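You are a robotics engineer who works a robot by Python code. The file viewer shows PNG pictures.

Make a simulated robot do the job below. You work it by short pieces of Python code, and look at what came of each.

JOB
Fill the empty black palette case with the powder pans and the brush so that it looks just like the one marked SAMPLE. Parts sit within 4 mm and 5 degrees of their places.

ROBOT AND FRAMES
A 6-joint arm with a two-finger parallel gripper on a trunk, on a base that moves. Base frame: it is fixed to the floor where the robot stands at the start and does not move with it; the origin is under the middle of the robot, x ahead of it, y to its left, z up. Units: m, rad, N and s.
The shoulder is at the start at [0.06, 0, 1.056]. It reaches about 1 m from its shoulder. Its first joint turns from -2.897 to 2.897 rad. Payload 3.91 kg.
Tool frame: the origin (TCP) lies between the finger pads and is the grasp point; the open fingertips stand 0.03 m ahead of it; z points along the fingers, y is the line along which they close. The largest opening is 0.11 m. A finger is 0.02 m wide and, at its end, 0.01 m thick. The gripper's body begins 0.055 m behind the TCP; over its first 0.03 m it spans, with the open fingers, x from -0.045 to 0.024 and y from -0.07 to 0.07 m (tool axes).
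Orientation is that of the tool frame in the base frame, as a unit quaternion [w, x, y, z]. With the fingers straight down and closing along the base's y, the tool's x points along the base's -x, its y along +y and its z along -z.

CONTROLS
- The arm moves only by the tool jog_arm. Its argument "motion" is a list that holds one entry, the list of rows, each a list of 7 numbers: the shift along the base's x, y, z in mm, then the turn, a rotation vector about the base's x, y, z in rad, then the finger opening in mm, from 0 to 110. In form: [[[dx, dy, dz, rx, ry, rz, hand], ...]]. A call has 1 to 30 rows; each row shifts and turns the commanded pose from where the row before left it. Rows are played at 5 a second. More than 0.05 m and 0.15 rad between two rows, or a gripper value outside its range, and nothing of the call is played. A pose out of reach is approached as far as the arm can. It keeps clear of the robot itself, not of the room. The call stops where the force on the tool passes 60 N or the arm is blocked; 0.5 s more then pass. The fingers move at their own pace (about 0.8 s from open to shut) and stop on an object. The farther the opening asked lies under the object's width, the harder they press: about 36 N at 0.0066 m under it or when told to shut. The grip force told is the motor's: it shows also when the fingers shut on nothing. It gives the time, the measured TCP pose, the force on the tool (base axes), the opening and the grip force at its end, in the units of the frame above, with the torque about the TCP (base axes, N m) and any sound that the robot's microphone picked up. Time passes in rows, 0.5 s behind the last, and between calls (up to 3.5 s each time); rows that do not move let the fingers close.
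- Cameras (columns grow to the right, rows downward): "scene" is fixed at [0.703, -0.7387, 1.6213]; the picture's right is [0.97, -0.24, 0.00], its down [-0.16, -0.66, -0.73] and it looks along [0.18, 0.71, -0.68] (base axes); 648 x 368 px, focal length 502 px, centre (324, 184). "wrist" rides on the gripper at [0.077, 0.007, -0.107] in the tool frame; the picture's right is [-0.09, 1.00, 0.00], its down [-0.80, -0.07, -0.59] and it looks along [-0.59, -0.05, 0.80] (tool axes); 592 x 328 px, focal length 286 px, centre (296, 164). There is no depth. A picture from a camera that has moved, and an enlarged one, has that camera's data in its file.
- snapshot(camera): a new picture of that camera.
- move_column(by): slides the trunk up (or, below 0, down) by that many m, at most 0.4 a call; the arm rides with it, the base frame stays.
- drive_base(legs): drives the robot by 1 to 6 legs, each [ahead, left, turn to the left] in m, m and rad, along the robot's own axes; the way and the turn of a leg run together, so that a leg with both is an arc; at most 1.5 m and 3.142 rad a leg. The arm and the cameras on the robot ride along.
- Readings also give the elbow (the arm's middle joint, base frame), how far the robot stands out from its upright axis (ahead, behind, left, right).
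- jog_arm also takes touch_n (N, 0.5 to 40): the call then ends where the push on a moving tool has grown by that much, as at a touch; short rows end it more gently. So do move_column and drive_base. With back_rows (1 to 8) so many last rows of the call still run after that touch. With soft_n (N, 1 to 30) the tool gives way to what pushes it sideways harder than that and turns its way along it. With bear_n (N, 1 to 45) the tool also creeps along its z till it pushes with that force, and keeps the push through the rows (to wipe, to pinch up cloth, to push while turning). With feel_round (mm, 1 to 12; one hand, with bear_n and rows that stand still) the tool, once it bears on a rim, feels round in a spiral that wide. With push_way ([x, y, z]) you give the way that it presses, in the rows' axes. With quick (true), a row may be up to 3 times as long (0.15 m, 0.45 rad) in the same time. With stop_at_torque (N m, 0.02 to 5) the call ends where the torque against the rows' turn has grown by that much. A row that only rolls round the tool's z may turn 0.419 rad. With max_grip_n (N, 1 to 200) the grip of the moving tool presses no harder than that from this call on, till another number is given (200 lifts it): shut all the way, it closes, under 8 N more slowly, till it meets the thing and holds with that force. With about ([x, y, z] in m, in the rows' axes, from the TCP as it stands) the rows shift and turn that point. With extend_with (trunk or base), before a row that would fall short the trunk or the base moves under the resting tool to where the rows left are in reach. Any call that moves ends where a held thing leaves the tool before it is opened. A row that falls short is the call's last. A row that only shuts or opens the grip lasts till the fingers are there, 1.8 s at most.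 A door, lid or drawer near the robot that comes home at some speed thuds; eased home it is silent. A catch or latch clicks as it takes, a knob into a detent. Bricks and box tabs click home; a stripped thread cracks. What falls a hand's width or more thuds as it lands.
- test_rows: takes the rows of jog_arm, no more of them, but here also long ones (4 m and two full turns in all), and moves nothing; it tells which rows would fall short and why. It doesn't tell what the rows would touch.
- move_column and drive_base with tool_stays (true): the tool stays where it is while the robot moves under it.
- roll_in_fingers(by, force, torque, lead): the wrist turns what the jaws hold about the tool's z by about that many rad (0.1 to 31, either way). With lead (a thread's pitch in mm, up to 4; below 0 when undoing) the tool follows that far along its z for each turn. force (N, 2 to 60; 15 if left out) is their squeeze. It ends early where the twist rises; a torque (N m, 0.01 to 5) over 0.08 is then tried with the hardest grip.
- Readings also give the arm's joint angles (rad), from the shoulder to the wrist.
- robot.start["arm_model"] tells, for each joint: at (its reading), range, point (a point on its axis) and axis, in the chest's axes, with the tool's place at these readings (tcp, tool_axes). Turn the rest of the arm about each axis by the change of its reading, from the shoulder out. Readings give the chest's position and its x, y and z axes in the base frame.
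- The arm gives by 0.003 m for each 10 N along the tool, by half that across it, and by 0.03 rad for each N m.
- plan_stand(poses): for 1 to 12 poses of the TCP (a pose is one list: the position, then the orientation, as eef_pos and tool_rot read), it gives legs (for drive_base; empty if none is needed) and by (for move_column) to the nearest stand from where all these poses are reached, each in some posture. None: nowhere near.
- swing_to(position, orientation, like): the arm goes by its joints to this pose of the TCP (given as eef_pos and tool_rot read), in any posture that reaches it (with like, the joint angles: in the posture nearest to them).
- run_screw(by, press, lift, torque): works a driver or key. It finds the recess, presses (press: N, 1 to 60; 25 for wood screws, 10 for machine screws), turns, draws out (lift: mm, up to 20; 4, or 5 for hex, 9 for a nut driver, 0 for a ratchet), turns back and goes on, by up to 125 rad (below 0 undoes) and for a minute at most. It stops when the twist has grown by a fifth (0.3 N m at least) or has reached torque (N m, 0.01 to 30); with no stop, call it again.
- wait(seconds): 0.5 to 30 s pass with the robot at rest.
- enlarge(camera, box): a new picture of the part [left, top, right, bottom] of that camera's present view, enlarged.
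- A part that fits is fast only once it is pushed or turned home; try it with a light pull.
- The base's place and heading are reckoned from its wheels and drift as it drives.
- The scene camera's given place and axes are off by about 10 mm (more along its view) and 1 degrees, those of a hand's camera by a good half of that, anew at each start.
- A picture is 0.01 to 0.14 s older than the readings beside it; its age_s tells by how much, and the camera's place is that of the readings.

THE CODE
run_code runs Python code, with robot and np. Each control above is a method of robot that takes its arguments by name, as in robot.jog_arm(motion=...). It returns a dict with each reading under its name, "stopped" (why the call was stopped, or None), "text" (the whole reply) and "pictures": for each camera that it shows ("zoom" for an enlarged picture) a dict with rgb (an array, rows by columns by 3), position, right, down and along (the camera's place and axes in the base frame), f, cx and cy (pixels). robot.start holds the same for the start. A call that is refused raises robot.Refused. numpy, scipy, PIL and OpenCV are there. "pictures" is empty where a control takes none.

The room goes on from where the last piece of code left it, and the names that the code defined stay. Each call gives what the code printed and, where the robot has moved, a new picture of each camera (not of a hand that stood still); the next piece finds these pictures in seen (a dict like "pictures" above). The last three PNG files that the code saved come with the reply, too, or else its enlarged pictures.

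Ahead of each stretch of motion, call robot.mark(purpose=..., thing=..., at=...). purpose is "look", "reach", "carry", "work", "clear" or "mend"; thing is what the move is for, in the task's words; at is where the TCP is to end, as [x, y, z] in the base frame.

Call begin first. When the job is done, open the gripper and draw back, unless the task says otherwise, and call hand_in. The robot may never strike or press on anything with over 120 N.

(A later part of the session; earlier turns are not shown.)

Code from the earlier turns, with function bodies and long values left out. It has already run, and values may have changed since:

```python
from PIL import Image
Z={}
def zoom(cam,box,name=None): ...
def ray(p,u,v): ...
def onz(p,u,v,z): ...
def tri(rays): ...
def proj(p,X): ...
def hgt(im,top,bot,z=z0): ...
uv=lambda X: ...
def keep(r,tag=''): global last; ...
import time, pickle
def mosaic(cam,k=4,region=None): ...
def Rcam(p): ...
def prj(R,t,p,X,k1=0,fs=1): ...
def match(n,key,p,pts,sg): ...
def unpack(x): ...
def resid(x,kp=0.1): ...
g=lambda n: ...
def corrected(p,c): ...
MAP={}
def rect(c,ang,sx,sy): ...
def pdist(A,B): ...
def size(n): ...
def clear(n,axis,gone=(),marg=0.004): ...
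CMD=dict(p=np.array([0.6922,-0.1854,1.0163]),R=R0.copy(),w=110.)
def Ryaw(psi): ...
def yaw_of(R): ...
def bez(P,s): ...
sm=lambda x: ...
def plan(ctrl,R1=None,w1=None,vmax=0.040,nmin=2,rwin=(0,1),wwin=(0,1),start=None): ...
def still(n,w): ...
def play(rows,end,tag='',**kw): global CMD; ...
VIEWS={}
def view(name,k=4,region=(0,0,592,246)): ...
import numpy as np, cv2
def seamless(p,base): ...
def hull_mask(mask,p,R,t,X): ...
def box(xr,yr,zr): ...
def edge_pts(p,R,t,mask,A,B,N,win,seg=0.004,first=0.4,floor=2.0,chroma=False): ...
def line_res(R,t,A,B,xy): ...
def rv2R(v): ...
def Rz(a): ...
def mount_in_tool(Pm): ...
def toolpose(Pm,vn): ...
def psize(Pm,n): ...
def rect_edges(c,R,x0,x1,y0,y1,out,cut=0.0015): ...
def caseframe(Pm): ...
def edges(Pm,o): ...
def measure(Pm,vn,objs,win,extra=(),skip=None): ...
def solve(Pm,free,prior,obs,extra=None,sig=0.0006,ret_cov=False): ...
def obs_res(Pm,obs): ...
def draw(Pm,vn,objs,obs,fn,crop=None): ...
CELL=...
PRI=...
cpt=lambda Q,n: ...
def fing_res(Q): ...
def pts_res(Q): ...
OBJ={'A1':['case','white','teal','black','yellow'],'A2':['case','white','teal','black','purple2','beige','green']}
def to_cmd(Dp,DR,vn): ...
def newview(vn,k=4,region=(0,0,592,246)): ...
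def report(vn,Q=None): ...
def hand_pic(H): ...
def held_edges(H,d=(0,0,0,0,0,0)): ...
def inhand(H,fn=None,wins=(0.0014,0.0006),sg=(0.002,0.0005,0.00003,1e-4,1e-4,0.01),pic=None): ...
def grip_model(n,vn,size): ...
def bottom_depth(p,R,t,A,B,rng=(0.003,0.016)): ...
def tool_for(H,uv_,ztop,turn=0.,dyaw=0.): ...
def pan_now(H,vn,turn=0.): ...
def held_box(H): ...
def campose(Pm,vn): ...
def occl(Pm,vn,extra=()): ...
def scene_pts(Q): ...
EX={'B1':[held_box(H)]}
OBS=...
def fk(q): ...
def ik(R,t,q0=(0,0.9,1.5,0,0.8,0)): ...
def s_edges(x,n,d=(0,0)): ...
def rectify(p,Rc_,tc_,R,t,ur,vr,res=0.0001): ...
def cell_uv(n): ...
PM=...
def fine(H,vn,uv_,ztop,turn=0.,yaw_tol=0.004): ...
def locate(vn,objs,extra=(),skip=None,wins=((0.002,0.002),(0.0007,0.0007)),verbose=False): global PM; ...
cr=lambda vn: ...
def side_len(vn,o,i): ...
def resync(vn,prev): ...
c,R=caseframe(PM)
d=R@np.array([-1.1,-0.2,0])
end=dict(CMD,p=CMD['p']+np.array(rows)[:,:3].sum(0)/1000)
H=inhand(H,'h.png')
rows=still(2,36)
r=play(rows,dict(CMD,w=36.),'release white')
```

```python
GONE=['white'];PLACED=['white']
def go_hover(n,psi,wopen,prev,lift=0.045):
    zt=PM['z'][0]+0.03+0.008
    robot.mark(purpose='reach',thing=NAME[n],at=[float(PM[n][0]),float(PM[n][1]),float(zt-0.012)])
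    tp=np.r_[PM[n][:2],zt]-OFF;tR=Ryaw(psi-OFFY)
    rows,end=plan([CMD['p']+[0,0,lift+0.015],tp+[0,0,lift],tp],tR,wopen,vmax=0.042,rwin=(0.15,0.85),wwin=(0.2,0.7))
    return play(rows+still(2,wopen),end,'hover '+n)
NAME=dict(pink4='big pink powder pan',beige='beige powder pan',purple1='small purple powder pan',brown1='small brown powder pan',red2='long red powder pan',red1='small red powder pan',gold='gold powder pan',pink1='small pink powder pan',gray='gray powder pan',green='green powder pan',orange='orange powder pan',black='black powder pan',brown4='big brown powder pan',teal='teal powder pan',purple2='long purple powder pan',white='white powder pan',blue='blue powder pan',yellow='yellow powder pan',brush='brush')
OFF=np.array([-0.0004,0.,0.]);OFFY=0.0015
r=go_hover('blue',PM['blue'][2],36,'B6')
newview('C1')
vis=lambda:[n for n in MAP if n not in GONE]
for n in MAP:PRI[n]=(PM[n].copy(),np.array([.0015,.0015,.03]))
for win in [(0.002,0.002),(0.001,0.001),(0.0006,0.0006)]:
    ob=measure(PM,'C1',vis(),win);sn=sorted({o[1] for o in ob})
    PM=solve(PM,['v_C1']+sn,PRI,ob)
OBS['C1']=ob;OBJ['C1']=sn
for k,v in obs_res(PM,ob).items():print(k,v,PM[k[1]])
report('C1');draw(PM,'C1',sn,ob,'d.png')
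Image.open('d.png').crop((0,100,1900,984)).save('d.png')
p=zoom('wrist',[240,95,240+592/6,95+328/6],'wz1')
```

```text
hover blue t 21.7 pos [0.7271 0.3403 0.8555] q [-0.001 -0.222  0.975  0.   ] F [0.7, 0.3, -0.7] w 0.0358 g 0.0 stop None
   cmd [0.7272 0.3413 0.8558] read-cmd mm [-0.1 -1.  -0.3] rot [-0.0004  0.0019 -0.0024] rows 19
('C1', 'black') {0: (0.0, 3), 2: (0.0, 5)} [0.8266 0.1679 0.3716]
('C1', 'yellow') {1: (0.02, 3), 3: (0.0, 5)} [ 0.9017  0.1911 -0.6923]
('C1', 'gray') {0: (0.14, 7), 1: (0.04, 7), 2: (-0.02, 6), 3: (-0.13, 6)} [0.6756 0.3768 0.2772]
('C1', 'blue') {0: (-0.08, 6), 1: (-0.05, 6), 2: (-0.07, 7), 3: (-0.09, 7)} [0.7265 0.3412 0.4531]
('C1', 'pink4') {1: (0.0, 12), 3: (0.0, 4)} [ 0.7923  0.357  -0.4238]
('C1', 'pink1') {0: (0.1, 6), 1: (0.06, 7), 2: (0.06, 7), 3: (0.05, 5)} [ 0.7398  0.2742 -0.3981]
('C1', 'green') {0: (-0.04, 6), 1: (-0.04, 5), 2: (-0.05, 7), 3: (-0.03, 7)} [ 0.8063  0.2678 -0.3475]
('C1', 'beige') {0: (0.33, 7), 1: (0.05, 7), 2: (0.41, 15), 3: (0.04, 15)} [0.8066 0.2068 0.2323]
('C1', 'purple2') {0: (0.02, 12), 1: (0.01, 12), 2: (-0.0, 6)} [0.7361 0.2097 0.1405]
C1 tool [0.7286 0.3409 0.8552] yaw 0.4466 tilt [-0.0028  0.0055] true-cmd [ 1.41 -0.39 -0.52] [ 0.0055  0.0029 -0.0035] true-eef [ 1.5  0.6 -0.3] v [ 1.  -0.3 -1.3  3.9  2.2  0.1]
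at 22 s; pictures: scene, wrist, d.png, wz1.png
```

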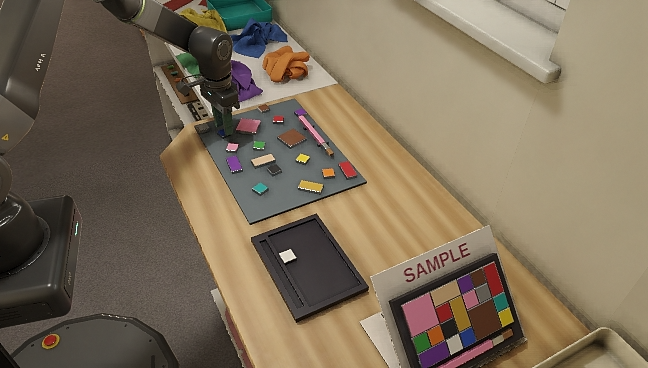

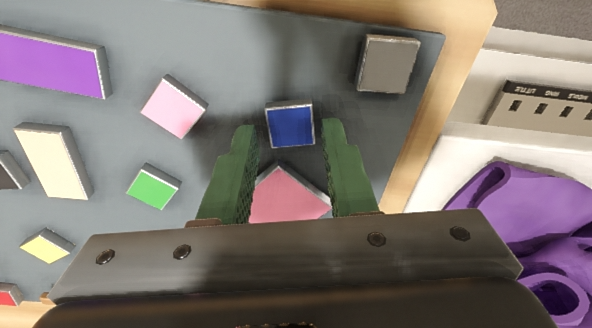

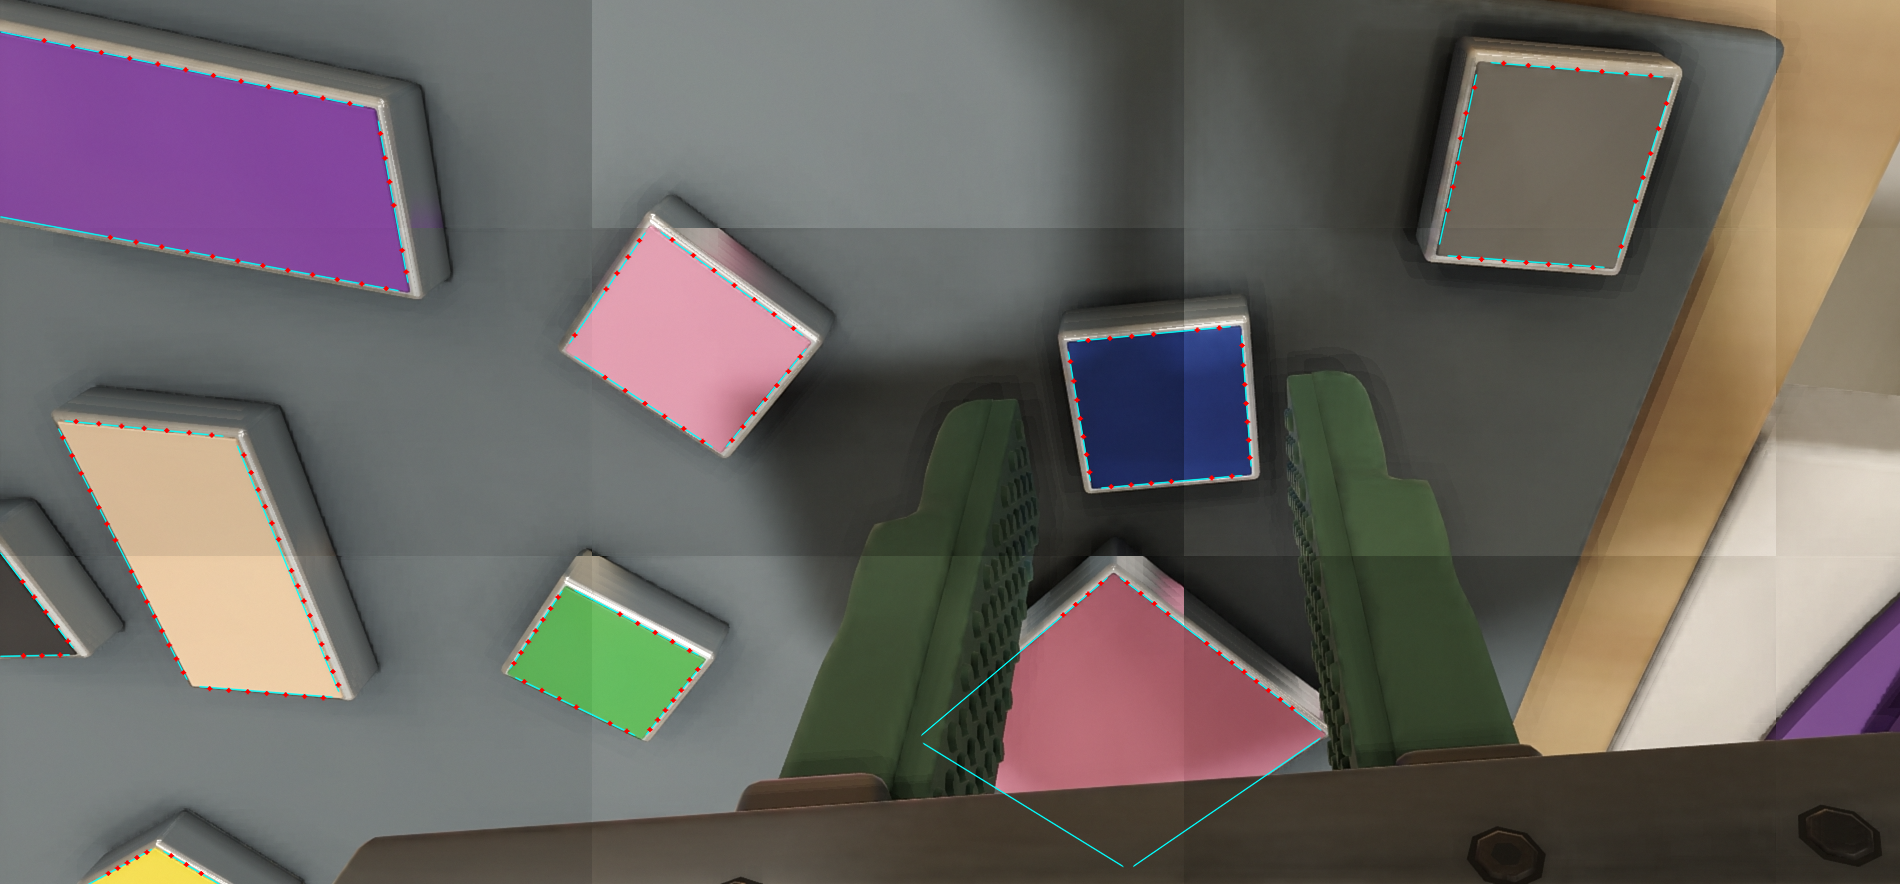

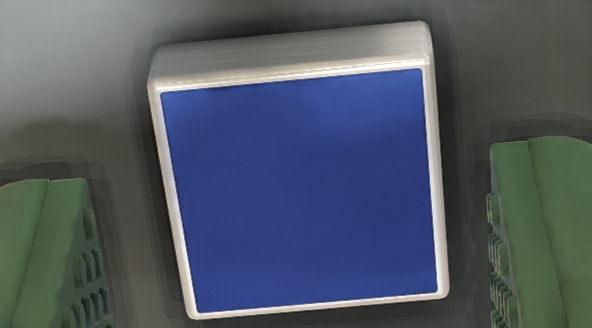

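```python
def measure(Pm,vn,objs,win,extra=(),skip=None):
    p=VIEWS[vn];p['img']=p['rgb'];R,t=campose(Pm,vn);m=occl(Pm,vn,extra);out=[]
    for o in objs:
        for i,(A,B,N) in enumerate(edges(Pm,o)):
            if ((np.array([A,B])-t)@R)[:,2].max()<0.03: continue
            nm=o.lstrip('@')
            if nm=='white' and not USEW: continue
            xy,off=edge_pts(p,R,t,m,A,B,N,win,seg=0.006 if o=='case' else 0.003,first=0.3 if o=='case' else 0.35,floor=2.5 if o=='case' else 6)
            if skip is not None and len(xy): xy=xy[skip(o,i,xy,R,t)]
            if len(xy): out.append((vn,o,i,xy))
    return out
USEW=False
def cmd_res(Q,vs=('A2','A4','B1','C1')):
    return np.concatenate([(toolpose(Q,v)[1]-VIEWS[v]['cmd']['p']-Q['off'])/[.0008,.0008,.0004] for v in vs])
def eef_res(Q):
    return np.concatenate([(toolpose(Q,v)[1]-VIEWS[v]['eef'])/.0007 for v in WV])
PM['off']=np.zeros(3);PRI['off']=(np.zeros(3),np.full(3,.001))
WV=['A1','A2','A3','A4','B1','B2','B4','B5','C1']
for v in ['B2','B4','B5']:OBJ[v]=['case'];EX[v]=EX['B1']
used=sorted({o for v in WV for o in OBJ[v]}-{'case','white'})
for n in used:PRI[n]=(PM[n].copy(),np.array([.01,.01,.1]))
free=['mount','z','pan','case','dims','tip','off']+['v_'+v for v in WV]+used
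PRI['pan']=(np.array([0.028,0.0031]),np.array([.002,.002]))
t0=time.time();Q=dict(PM)
obs=sum([measure(Q,v,OBJ[v],(0.0007,0.0007),EX.get(v,())) for v in WV],[])
Q,sd=solve(Q,free,PRI,obs,lambda Q:np.r_[fing_res(Q),cmd_res(Q),eef_res(Q)],ret_cov=True)
print(time.time()-t0)
for k in free[:7]:print(k,Q[k],sd[k])
for k,v in obs_res(Q,obs).items():print(k,v)
for v in WV:report(v,Q)
Z['C1s']=zoom('scene',[250,225,358,286],'sz')
```

```text
84.96289992332458
mount [ 0.0022 -0.0021 -0.0082  0.0085  0.0093  0.0063] [0.0002 0.0003 0.0011 0.0008 0.0009 0.001 ]
z [0.8177 0.8156 0.8135] [0.0011 0.0011 0.02  ]
pan [0.0281 0.0031] [0.0001 0.0001]
case [ 0.8531 -0.1199  0.2352] [0.0007 0.0003 0.001 ]
dims [0.0562 0.0985 0.0656 0.0898 0.1096 0.0636 0.0781 0.0914] [0.0001 0.0001 0.0001 0.0001 0.0001 0.0001 0.0001 0.0001]
tip [0.0096 0.001  0.03  ] [0.0002 0.0003 0.0003]
off [-0.0005 -0.0003 -0.0001] [0.0004 0.0004 0.0003]
('A1', 'case') {0: (0.05, 21), 1: (0.0, 22), 3: (-0.28, 16), 4: (0.03, 17), 5: (-0.2, 32), 6: (0.05, 6), 7: (0.03, 21), 8: (0.04, 20), 9: (-0.1, 24), 11: (0.3, 1)}
('A1', 'teal') {0: (0.43, 5), 1: (0.16, 7), 2: (-0.07, 7), 3: (-0.41, 6)}
('A1', 'black') {0: (0.01, 7), 1: (-0.01, 7), 2: (-0.08, 7), 3: (-0.06, 5)}
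('A1', 'yellow') {1: (0.02, 7), 2: (0.22, 7), 3: (0.45, 7)}
('A2', 'case') {0: (-0.0, 25), 1: (-0.02, 15), 2: (0.02, 9), 3: (-0.0, 2), 4: (-0.01, 26), 5: (0.01, 17), 6: (-0.3, 12), 7: (-0.18, 1), 8: (-0.01, 17), 9: (0.01, 15), 10: (-0.09, 1)}
('A2', 'teal') {0: (0.07, 7), 1: (-0.01, 7), 2: (0.01, 7), 3: (-0.02, 5)}
('A2', 'black') {0: (0.01, 7), 1: (-0.03, 7), 2: (-0.14, 4)}
('A2', 'purple2') {0: (-0.08, 16), 1: (-0.05, 16), 2: (0.0, 6), 3: (0.05, 6)}
('A2', 'beige') {0: (0.07, 7), 1: (0.15, 7), 2: (-0.03, 15), 3: (-0.04, 15)}
('A2', 'green') {0: (0.03, 6), 1: (0.17, 7), 2: (0.07, 6), 3: (0.26, 7)}
('A3', 'case') {1: (-0.01, 13), 2: (-0.02, 8), 5: (0.0, 10), 6: (-0.24, 10), 8: (0.01, 11), 9: (0.01, 9)}
('A3', 'teal') {0: (0.02, 5), 1: (0.03, 6), 2: (-0.01, 7)}
('A3', 'black') {1: (-0.01, 6), 2: (0.23, 5)}
('A3', 'purple2') {0: (-0.02, 10), 1: (-0.13, 5), 3: (-0.01, 6)}
('A3', 'beige') {0: (0.1, 2), 1: (0.15, 7), 2: (-0.02, 15), 3: (-0.02, 12)}
('A3', 'green') {0: (0.02, 7), 3: (0.18, 5)}
('A4', 'case') {1: (-0.0, 11), 2: (-0.02, 9), 5: (0.0, 9), 6: (-0.26, 12), 8: (-0.02, 10), 9: (0.01, 4)}
('A4', 'teal') {0: (0.02, 6), 1: (0.04, 7), 2: (-0.01, 7), 3: (-0.01, 6)}
('A4', 'black') {1: (0.01, 6), 2: (-0.24, 1)}
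('A4', 'purple2') {0: (-0.01, 6), 1: (-0.14, 2), 3: (-0.01, 6)}
('A4', 'beige') {0: (0.1, 3), 1: (0.17, 3), 2: (-0.01, 16), 3: (-0.03, 13)}
('A4', 'green') {0: (0.06, 2), 3: (0.33, 1)}
('B1', 'case') {1: (0.03, 24), 2: (0.03, 12), 3: (-0.08, 12), 5: (0.0, 32), 6: (0.03, 14), 7: (-0.04, 16), 8: (-0.0, 27), 9: (-0.0, 23), 10: (0.02, 1), 11: (-0.01, 1)}
('B2', 'case') {1: (0.03, 24), 2: (0.02, 11), 3: (0.28, 11), 5: (0.01, 33), 6: (0.02, 13), 7: (0.02, 16), 8: (-0.02, 27), 9: (-0.0, 24), 11: (-0.0, 1)}
('B4', 'case') {1: (0.03, 24), 2: (0.02, 10), 3: (0.28, 11), 5: (0.01, 32), 6: (0.02, 14), 7: (0.02, 15), 8: (-0.01, 27), 9: (-0.01, 23), 11: (-0.03, 1)}
('B5', 'case') {1: (0.02, 24), 2: (0.01, 10), 3: (-0.07, 11), 5: (-0.0, 32), 6: (0.01, 14), 7: (-0.04, 15), 8: (-0.01, 27), 9: (0.0, 22), 11: (0.04, 1)}
('C1', 'beige') {0: (-0.02, 7), 1: (-0.23, 7), 2: (-0.08, 15), 3: (-0.04, 15)}
('C1', 'black') {0: (-0.05, 3), 2: (0.02, 5)}
('C1', 'blue') {0: (-0.0, 6), 1: (-0.0, 6), 2: (-0.03, 7), 3: (-0.03, 7)}
('C1', 'gray') {0: (0.03, 7), 1: (0.02, 7), 2: (0.01, 6), 3: (-0.13, 6)}
('C1', 'green') {0: (0.11, 6), 1: (0.13, 5), 2: (0.01, 7), 3: (-0.02, 7)}
('C1', 'pink1') {0: (0.05, 6), 1: (0.03, 6), 2: (-0.23, 7), 3: (-0.03, 5)}
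('C1', 'pink4') {1: (0.0, 12), 3: (-0.0, 4)}
('C1', 'purple2') {0: (0.02, 11), 1: (0.05, 12), 2: (-0.04, 6)}
('C1', 'yellow') {1: (-0.58, 3), 3: (0.0, 5)}
A1 tool [ 0.6919 -0.1855  1.0158] yaw 0.0009 tilt [-0.0033  0.0026] true-cmd [-0.26 -0.12 -0.51] [0.0026 0.0033 0.0009] true-eef [ 0.3 -0.3 -0. ] v [ 0.1 -0.3 -0.   0.4  0.8  0. ]
A2 tool [0.7833 0.0437 0.9021] yaw 0.23 tilt [-0.0059 -0.0007] true-cmd [-1.99 -0.14  0.11] [-0.0007  0.0059  0.0007] true-eef [0.2 0.  0.1] v [-0.4 -0.3 -0.4 -1.3  1.1 -0.6]
A3 tool [0.7812 0.0483 0.8555] yaw 0.2152 tilt [0.0058 0.0031] true-cmd [-1.45  1.14 -0.39] [ 0.0027 -0.0003  0.0031] true-eef [0.3 1.1 0.4] v [-0.6 -1.   0.6  0.5 -0.2  2.4]
A4 tool [0.7814 0.0462 0.8434] yaw 0.2097 tilt [-0.0046 -0.0018] true-cmd [-0.89  0.25  0.06] [ 0.0007  0.0044 -0.    ] true-eef [-0.7 -0.   1. ] v [ 0.1 -0.4 -0.3 -1.  -0.1 -1.3]
B1 tool [ 0.8065 -0.1036  0.8531] yaw 0.2407 tilt [-0.0017 -0.0062] true-cmd [-0.13 -0.75 -0.13] [-0.0037  0.0016  0.0025] true-eef [-0.   0.6  0. ] v [ 0.5 -0.2 -0.4 -0.7 -0.8 -0.4]
B2 tool [ 0.806  -0.1016  0.8493] yaw 0.2405 tilt [-0.0001 -0.0061] true-cmd [-0.15 -0.8  -0.1 ] [-0.0036 -0.0001  0.0024] true-eef [-0.2  0.8  1.5] v [ 0.6 -0.5 -1.1 -0.4 -0.1 -1.3]
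B4 tool [ 0.8072 -0.1018  0.8437] yaw 0.2408 tilt [-0.0002 -0.0051] true-cmd [-0.14 -0.79 -0.06] [-0.0026  0.      0.0026] true-eef [-0.3  1.1  0.1] v [ 0.8  0.2  0.1  1.1 -1.5 -0.6]
B5 tool [ 0.8069 -0.1025  0.8439] yaw 0.2403 tilt [-0.0007 -0.007 ] true-cmd [ 0.53 -1.1  -0.05] [-0.0045  0.0006  0.0021] true-eef [-1.1  0.3  0.2] v [-0.3 -0.5  0.2 -1.1  1.5  0.7]
C1 tool [0.7278 0.3408 0.8554] yaw 0.4459 tilt [-0.0012  0.0008] true-cmd [ 0.59 -0.52 -0.31] [ 0.0008  0.0012 -0.0042] true-eef [ 0.7  0.5 -0.1] v [-0.   0.1 -1.1 -0.8  0.5 -0.6]
at 22 s; pictures: sz.png
```

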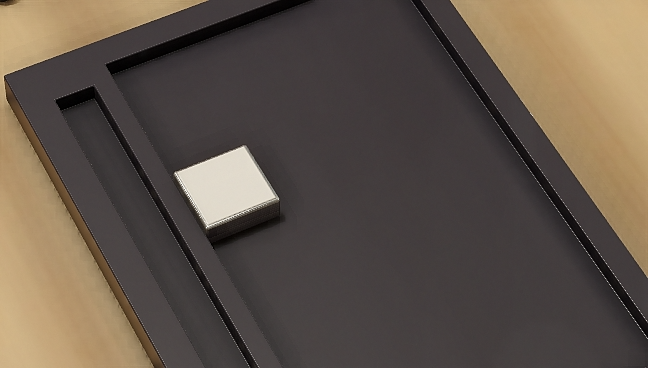

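```python
PM=Q;INS=0.0025;PW=0.0275;PITCH=0.0281;PH=0.0085
PM['z'][2]=PM['z'][0]+0.0003
for n in MAP:PRI[n]=(PM[n].copy(),np.array([.0006,.0006,.01]) if n in used else np.array([.0015,.0015,.03]))
def grip(n,psi,vn,depth=0.004,w=None):
    Rt,tt=toolpose(PM,vn);d=np.r_[PM[n][:2],PM['z'][0]+0.03-depth]-tt
    dy=(psi-yaw_of(Rt)+np.pi)%(2*np.pi)-np.pi;tp=CMD['p']+d;w=CMD['w']
    rows,end=plan([tp+[0,0,0.006],tp],Rz(dy if abs(dy)>0.004 else 0)@CMD['R'],w,vmax=0.006,nmin=3)
    rows+=still(1,w)+still(1,0);end['w']=0.
    return play(rows,end,'grip '+n,max_grip_n=10)
def mat_view(vn,skipn=(),extra=(),show=False):
    global PM
    newview(vn);objs=[n for n in MAP if n not in GONE and n not in skipn]
    for win in [(0.002,0.002),(0.001,0.001),(0.0006,0.0006)]:
        ob=measure(PM,vn,objs,win,extra);sn=sorted({o[1] for o in ob})
        PM=solve(PM,['v_'+vn]+sn,PRI,ob,lambda Q:np.r_[(toolpose(Q,vn)[1]-VIEWS[vn]['eef'])/.0007,(toolpose(Q,vn)[1]-VIEWS[vn]['cmd']['p']-Q['off'])/[.001,.001,.0005]])
    OBS[vn]=ob;OBJ[vn]=sn;EX[vn]=extra
    if show:
        for k,v in obs_res(PM,ob).items():print(k,v)
    report(vn);return ob,sn
r=grip('blue',PM['blue'][2],'C1')
ob,sn=mat_view('C2',['blue'])
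H=grip_model('blue','C2',(PW,PW));print(H['t'])
H=inhand(H,'h.png');Hz=inhand(H,sg=(0.002,0.002,0.005,1e-4,1e-4,0.01),pic=H['pic'])
Image.fromarray(H['pic']['rgb']).resize((1184,656),Image.BICUBIC).save('h2.png')
```

```text
grip blue t 23.9 pos [0.7251 0.341  0.8438] q [-0.003 -0.231  0.973 -0.001] F [-0.1, -0.4, -0.3] w 0.0268 g 9.3 stop None
   cmd [0.7253 0.3414 0.844 ] read-cmd mm [-0.2 -0.4 -0.2] rot [-0.0033  0.0054  0.0062] rows 5
C2 tool [0.7253 0.3409 0.844 ] yaw 0.4643 tilt [-0.0041 -0.0037] true-cmd [-0.02 -0.58 -0.04] [-0.0037  0.0042  0.0044] true-eef [ 0.2 -0.1  0.2] v [-0.4  0.5 -0.7  0.1  0.6  0.4]
[-0.0007  0.      0.0263]
  in hand blue t mm [-0.39  0.14 26.28] rot [-0.0015 -0.0054 -0.0014] moved [-0.32  0.14 -0.01  0.    0.    1.38] {0: (-0.06, 11), 1: (-0.04, 11), 2: (-0.06, 11), 3: (-0.09, 11)}
  in hand blue t mm [-0.82  0.1  27.02] rot [-0.0015 -0.0054 -0.0019] moved [ 0.43 -0.04 -0.74  0.   -0.    0.56] {0: (0.02, 11), 1: (0.01, 11), 2: (-0.01, 11), 3: (-0.02, 11)}
at 24 s; pictures: scene, wrist, h.png, h2.png
```

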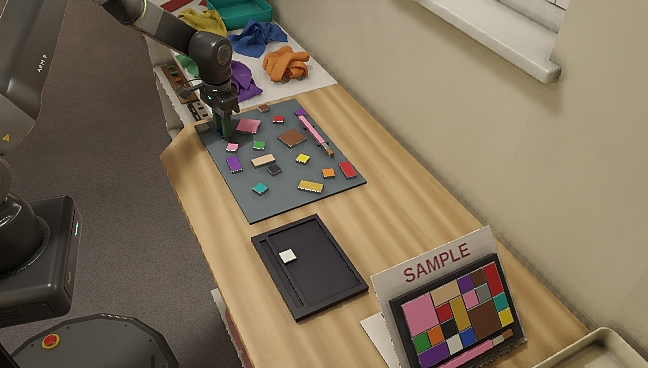

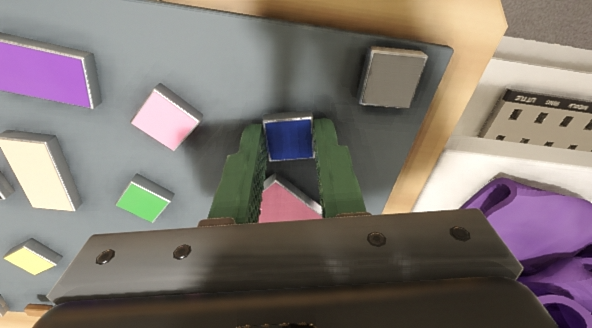

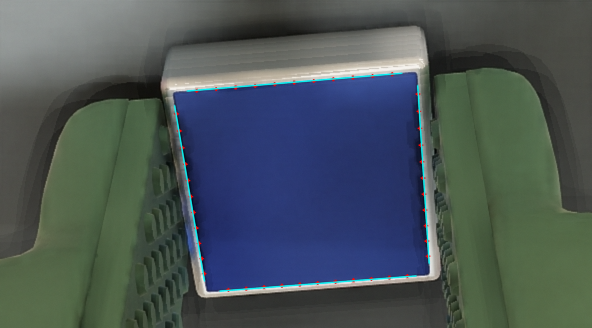

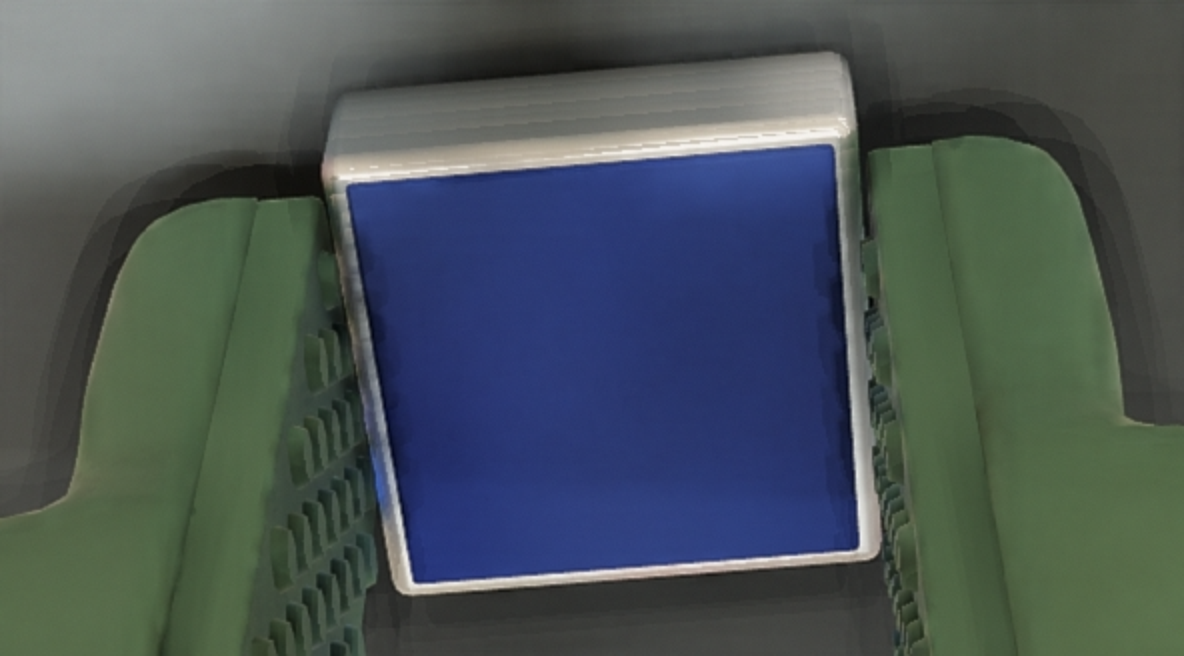

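```python
USEW=True
PM['@white']=np.array([-0.0418,0.0277,0.]);PRI['@white']=(PM['@white'].copy(),np.array([.001,.001,.02]))
def placed_boxes(vn,names=None):
    Rt,tt=toolpose(PM,vn);c,R=caseframe(PM);out=[]
    for n in (PLACED if names is None else names):
        q=PM['@'+n];sx,sy=[k*PITCH-0.0006 for k in CELL[n][2:]]
        X=box((-sx/2,sx/2),(-sy/2,sy/2),(0,-0.0025))@Rz(q[2]).T+[q[0],q[1],0];X=X@R.T+[c[0],c[1],PM['z'][2]]
        out.append((X-tt)@Rt)
    return out
def case_obs(vn,win,extra):
    return measure(PM,vn,['case'],win,list(extra)+placed_boxes(vn))+measure(PM,vn,['@'+n for n in PLACED],win,extra)
def case_view(vn,H=None,show=False,new=True,wins=((0.0025,0.0025),(0.0012,0.0012),(0.0006,0.0006))):
    global PM
    if new:newview(vn)
    extra=[held_box(H)] if H else []
    for j,win in enumerate(wins):
        ob=case_obs(vn,win,extra)
        if j==0: ob=[o for o in ob if o[1]=='case']
        sn=sorted({o[1] for o in ob}-{'case'})
        PM=solve(PM,['v_'+vn]+sn,PRI,ob)
    OBS[vn]=ob;EX[vn]=extra;OBJ[vn]=['case']+sn
    res=obs_res(PM,ob)
    for k,v in res.items():
        if show or max(abs(a) for a,b in v.values() if b>1)>0.35 if any(b>1 for a,b in v.values()) else False:print(k,v)
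    report(vn);return ob
def carry(H,off,turn=0.,clear=0.0025,lift=0.045,uv_=None):
    n=H['n'];uv_=cell_uv(n) if uv_ is None else uv_
    Dp,DR=tool_for(H,uv_+np.array(off),PM['z'][2]+clear+PH,turn)
    robot.mark(purpose='carry',thing=NAME[n],at=[float(v) for v in Dp-[0,0,clear+PH-0.0045]])
    tp=Dp-OFFC;tR=Ryaw(yaw_of(DR)-OFFY)
    rows,end=plan([CMD['p']+[0,0,lift+0.015],tp+[0,0,lift],tp],tR,0,vmax=0.042,rwin=(0.15,0.85))
    return play(rows+still(2,0),end,'carry '+n)
def cell_uv(n):
    r,c,nr,nc=CELL[n];return np.array([(2-r-nr/2)*0.0281,(3.5-c-nc/2)*0.0281])
OFFC=np.array([-0.0002,-0.0007,-0.0001])
GONE.append('blue')
r=carry(H,(0.0013,-0.0013))
H=inhand(H,'h.png');ob=case_view('D1',H,True)
print(pan_now(H,'D1'),cell_uv('blue'),PM['@white'])
draw(PM,'D1',OBJ['D1'],ob,'d.png',(200,60,2100,900))
```

```text
carry blue t 28.6 pos [ 0.8138 -0.1299  0.8553] q [-0.003 -0.115  0.993  0.   ] F [0.6, 1.1, -0.6] w 0.0268 g 9.3 stop None
   cmd [ 0.8136 -0.1302  0.8554] read-cmd mm [ 0.2  0.3 -0.1] rot [-0.0007  0.006  -0.0018] rows 20
  in hand blue t mm [-0.42  0.17 26.29] rot [-0.0015 -0.0054 -0.0016] moved [ 0.03  0.02 -0.01  0.    0.    0.2 ] {0: (-0.06, 11), 1: (-0.04, 11), 2: (-0.07, 11), 3: (-0.07, 11)}
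('D1', 'case') {1: (0.04, 28), 2: (0.01, 10), 3: (0.07, 10), 5: (0.01, 32), 6: (0.02, 17), 7: (-0.01, 15), 8: (0.01, 23), 9: (-0.0, 25), 10: (0.03, 1), 11: (-0.02, 1)}
('D1', '@white') {1: (0.02, 7), 2: (0.0, 7)}
D1 tool [ 0.814  -0.1302  0.8551] yaw 0.2309 tilt [-0.0034 -0.0004] true-cmd [ 0.4  -0.03 -0.3 ] [-0.0004  0.0034 -0.0014] true-eef [ 0.2 -0.3 -0.2] v [ 0.7 -0.6 -0.5 -1.7 -0.6 -1.1]
(array([-0.04  , -0.0007,  0.8288]), array([ 0.0018, -0.002 , -0.0027])) [-0.0421  0.    ] [-0.0415  0.0283  0.0089]
at 29 s; pictures: scene, wrist, h.png, d.png
```

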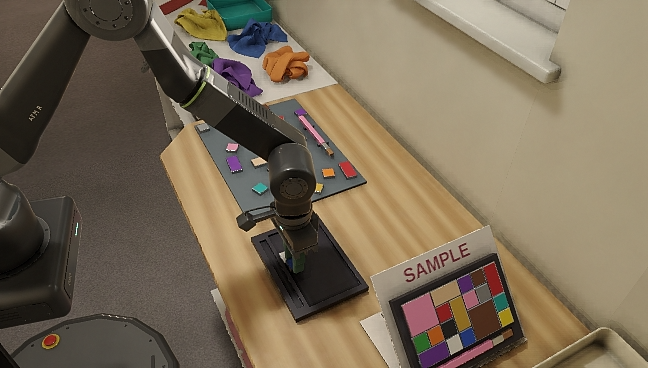

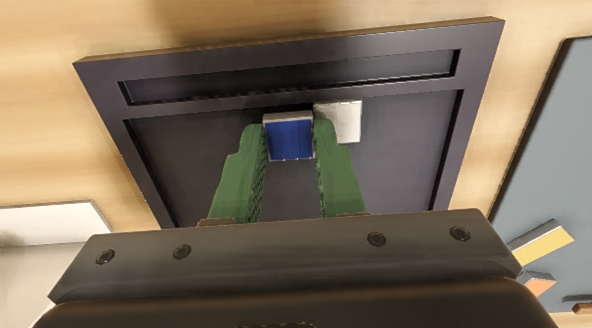

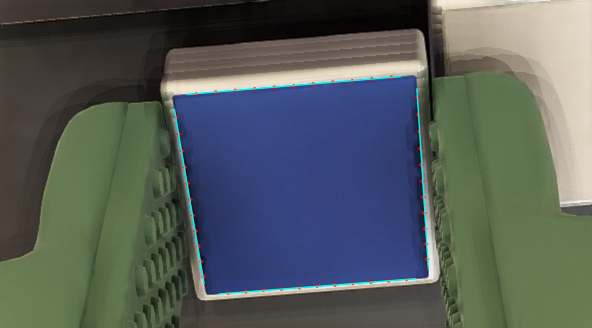

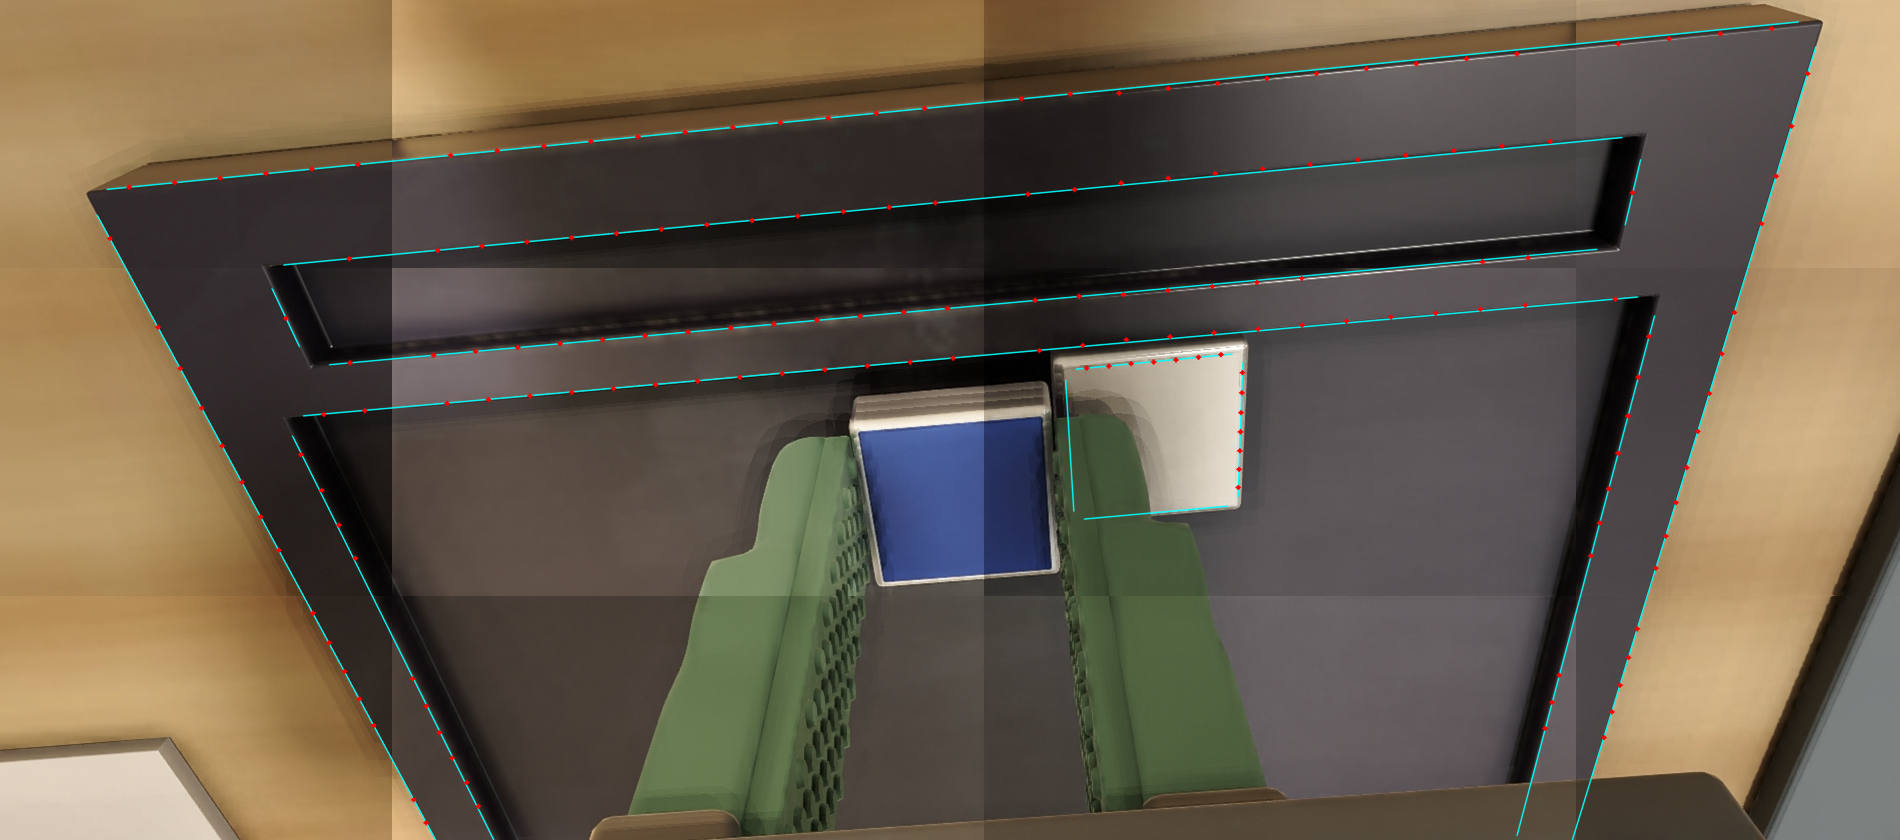

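```python
def rows_of(ds,w=0.):
    c,R=caseframe(PM);rows=[[float(v) for v in (*(R@np.array(d[:3],float)),0,0,d[3] if len(d)>3 else 0,w)] for d in ds]
    a=np.array(rows);return rows,dict(p=CMD['p']+a[:,:3].sum(0)/1000,R=Rz(a[:,5].sum())@CMD['R'],w=w)
rows,end=rows_of([(0,0,-1.2),(0,0,-1.8),(0,0,-1.6),(0,0,-1.2)]+[(0,0,-0.8)]*7)
r=play(rows,end,'blue down',touch_n=3)
H=inhand(H,'h.png');ob=case_view('D2',H,True)
print(pan_now(H,'D2'),PM['@white'],r['ft_torque'])
p=zoom('wrist',[240,90,240+592/5,90+328/5],'wz1')
p=zoom('scene',[268,240,322,271],'sz')
```

```text
blue down t 30.9 pos [ 0.8144 -0.1308  0.8485] q [-0.003 -0.115  0.993  0.001] F [0.4, 0.1, 0.1] w 0.0268 g 9.2 stop stopped in row 9: the force on the tool changed by as much as was asked; the commanded pose now lies on the row's line, as far along as the tool got
   cmd [ 0.8136 -0.1302  0.844 ] read-cmd mm [ 0.8 -0.6  4.5] rot [ 0.0013  0.0062 -0.0018] rows 11
  in hand blue t mm [-0.43  0.16 26.3 ] rot [-0.0015 -0.0054 -0.0016] moved [ 0.01 -0.   -0.01  0.    0.    0.04] {0: (-0.06, 11), 1: (-0.04, 11), 2: (-0.07, 11), 3: (-0.07, 11)}
('D2', 'case') {1: (0.03, 19), 2: (0.01, 7), 3: (0.24, 9), 5: (-0.0, 32), 6: (0.02, 16), 7: (0.04, 14), 8: (0.02, 25), 9: (-0.02, 23), 10: (0.06, 1), 11: (-0.06, 1)}
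('D2', '@white') {1: (0.01, 7), 2: (0.01, 7)}
D2 tool [ 0.8134 -0.1306  0.8485] yaw 0.2305 tilt [-0.0031  0.0008] true-cmd [-0.17 -0.39  4.57] [ 0.0008  0.0031 -0.0019] true-eef [-1.   0.2  0. ] v [ 0.3 -0.2  0.1 -0.7 -1.3  0.6]
(array([-0.0406, -0.0009,  0.8222]), array([ 0.003 , -0.0026, -0.0031])) [-0.0419  0.0282  0.0066] [-0.03, -0.02, -0.04]
at 31 s; pictures: scene, wrist, h.png, wz1.png, sz.png
```

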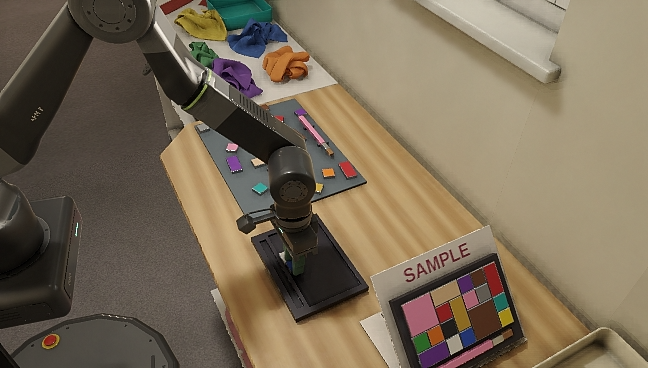

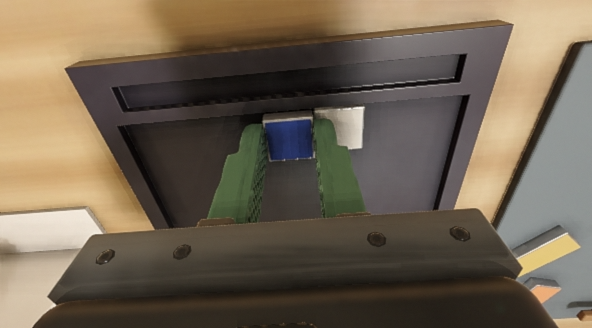

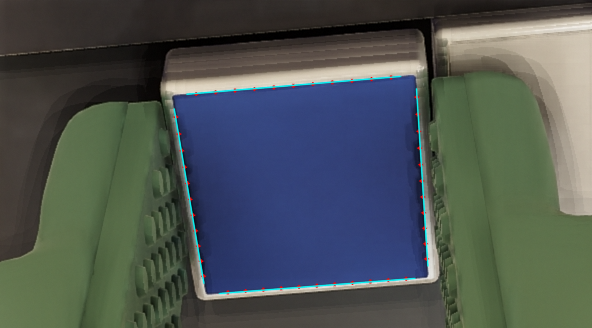

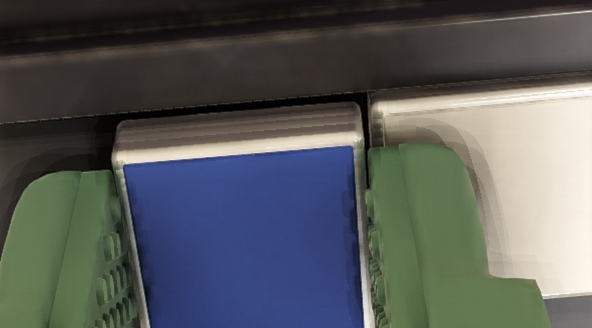

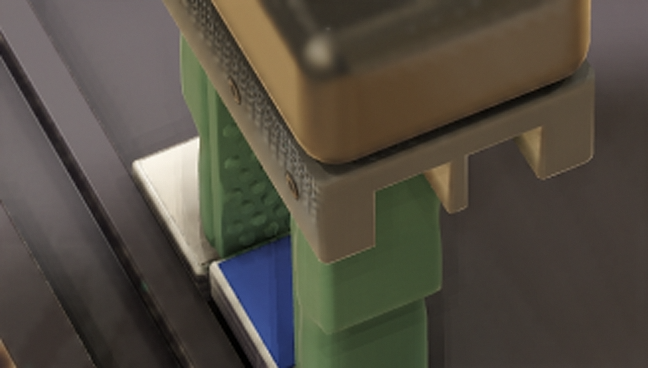

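```python
CMD['p']=np.r_[CMD['p'][:2],0.8487];VIEWS['D2']['cmd']=dict(CMD)
rows,end=rows_of([(-0.4,0.1,0.6),(-0.7,0.3,0.1),(-0.5,0.2,0),(0,0,0)])
r=play(rows,end,'blue slide')
H=inhand(H,'h.png');ob=case_view('D3',H)
print(pan_now(H,'D3'),PM['@white'],r['ft_torque'])
p=zoom('wrist',[240,90,240+592/5,90+328/5],'wz1')
```

```text
blue slide t 31.9 pos [ 0.8125 -0.1308  0.8482] q [-0.003 -0.115  0.993  0.001] F [-0.5, -0.2, -0.5] w 0.0268 g 9.4 stop None
   cmd [ 0.8119 -0.1299  0.8494] read-cmd mm [ 0.6 -0.9 -1.2] rot [ 0.0013  0.0062 -0.0018] rows 4
  in hand blue t mm [-0.43  0.16 26.31] rot [-0.0015 -0.0054 -0.0016] moved [ 0.    0.   -0.01  0.    0.   -0.04] {0: (-0.06, 11), 1: (-0.04, 11), 2: (-0.07, 11), 3: (-0.06, 11)}
D3 tool [ 0.812  -0.1312  0.8491] yaw 0.2306 tilt [-0.0026  0.0008] true-cmd [ 0.1  -1.23 -0.34] [ 0.0008  0.0026 -0.0017] true-eef [-0.5 -0.4  0.9] v [-0.  -0.3 -0.3 -0.6 -1.1 -0.2]
(array([-0.0422, -0.0012,  0.8228]), array([ 0.0028, -0.0031, -0.003 ])) [-0.0419  0.0282  0.0076] [-0.04, 0.02, 0.01]
at 32 s; pictures: scene, wrist, h.png, wz1.png
```

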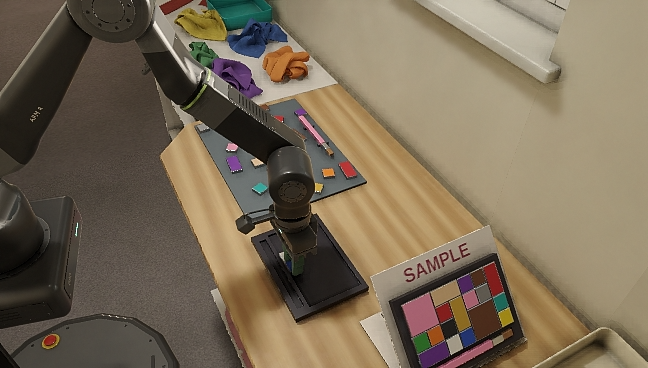

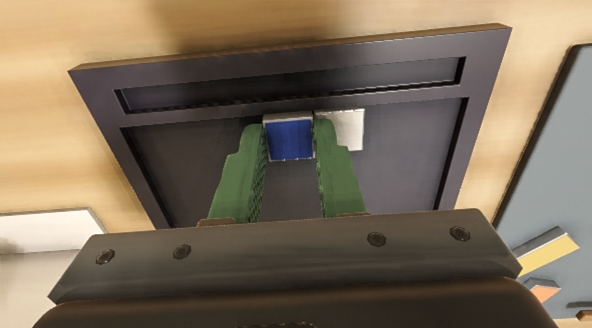

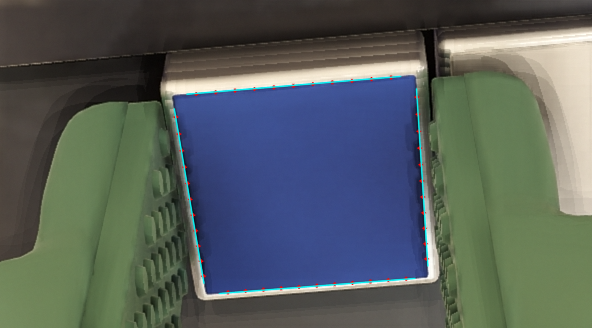

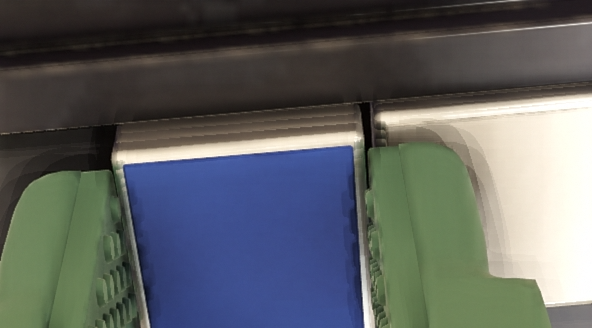

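```python
rows,end=rows_of([(0,0.5,0),(0,0.4,0),(0,0,0)])
r=play(rows,end,'blue slide')
H=inhand(H);ob=case_view('D4',H)
P,rv_=pan_now(H,'D4');print(P,rv_,PM['@white'],r['ft_torque'])
p=zoom('wrist',[240,90,240+592/5,90+328/5],'wz1')
def release(H,vn,uv_,show=True):
    global PM
    n=H['n'];w=H['size'][1]*1000+8
    robot.mark(purpose='clear',thing=NAME[n],at=[float(v) for v in CMD['p']])
    r=play(still(2,w),dict(CMD,w=w),'release '+n)
    PLACED.append(n);PM['@'+n]=np.r_[uv_[:2],0.];PRI['@'+n]=(PM['@'+n].copy(),np.array([.001,.001,.03]))
    ob=case_view(vn);print('  placed',n,(PM['@'+n]*1000).round(2),'nominal',(cell_uv(n)*1000).round(1),obs_res(PM,ob).get((vn,'@'+n)))
    return ob
if abs(P[1])<0.0007:
    ob=release(H,'D5',P)
    p=zoom('wrist',[240,90,240+592/4,90+328/4],'wz2')
    draw(PM,'D5',OBJ['D5'],ob,'d.png',(700,250,1700,800))
```

```text
blue slide t 32.6 pos [ 0.8117 -0.1292  0.8499] q [-0.003 -0.115  0.993  0.   ] F [0.1, 0.0, 0.1] w 0.0268 g 8.9 stop None
   cmd [ 0.8117 -0.1291  0.8494] read-cmd mm [-0.  -0.1  0.5] rot [-0.0007  0.006  -0.0018] rows 3
  in hand blue t mm [-0.44  0.16 26.31] rot [-0.0015 -0.0054 -0.0016] moved [ 0.01  0.   -0.01  0.    0.    0.04] {0: (-0.06, 11), 1: (-0.04, 11), 2: (-0.07, 11), 3: (-0.06, 11)}
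D4 tool [ 0.8121 -0.1297  0.8494] yaw 0.2307 tilt [-0.0039  0.0003] true-cmd [ 0.35 -0.65 -0.03] [ 0.0003  0.0039 -0.0016] true-eef [ 0.4 -0.5 -0.5] v [-0.7 -0.4  0.2 -0.7 -0.4 -0.2]
[-0.0418  0.0002  0.8231] [ 0.0026 -0.0016 -0.0029] [-0.0419  0.0283  0.005 ] [-0.04, 0.0, 0.0]
release blue t 34.0 pos [ 0.8116 -0.1293  0.8502] q [-0.004 -0.115  0.993  0.   ] F [0.6, 0.1, -0.4] w 0.036 g 0.1 stop None
   cmd [ 0.8117 -0.1291  0.8494] read-cmd mm [-0.1 -0.2  0.8] rot [-0.0009  0.0079 -0.0018] rows 2
D5 tool [ 0.812  -0.1297  0.8496] yaw 0.231 tilt [-0.0053 -0.    ] true-cmd [ 0.25 -0.66  0.2 ] [-0.      0.0053 -0.0014] true-eef [ 0.4 -0.4 -0.6] v [-0.7 -0.3  0.1 -1.4 -0.   0. ]
  placed blue [-41.52   0.09  -3.09] nominal [-42.2   0. ] {0: (0.09, 6), 1: (0.07, 5), 2: (0.05, 7), 3: (0.05, 7)}
at 34 s; pictures: scene, wrist, wz1.png, wz2.png, d.png
```

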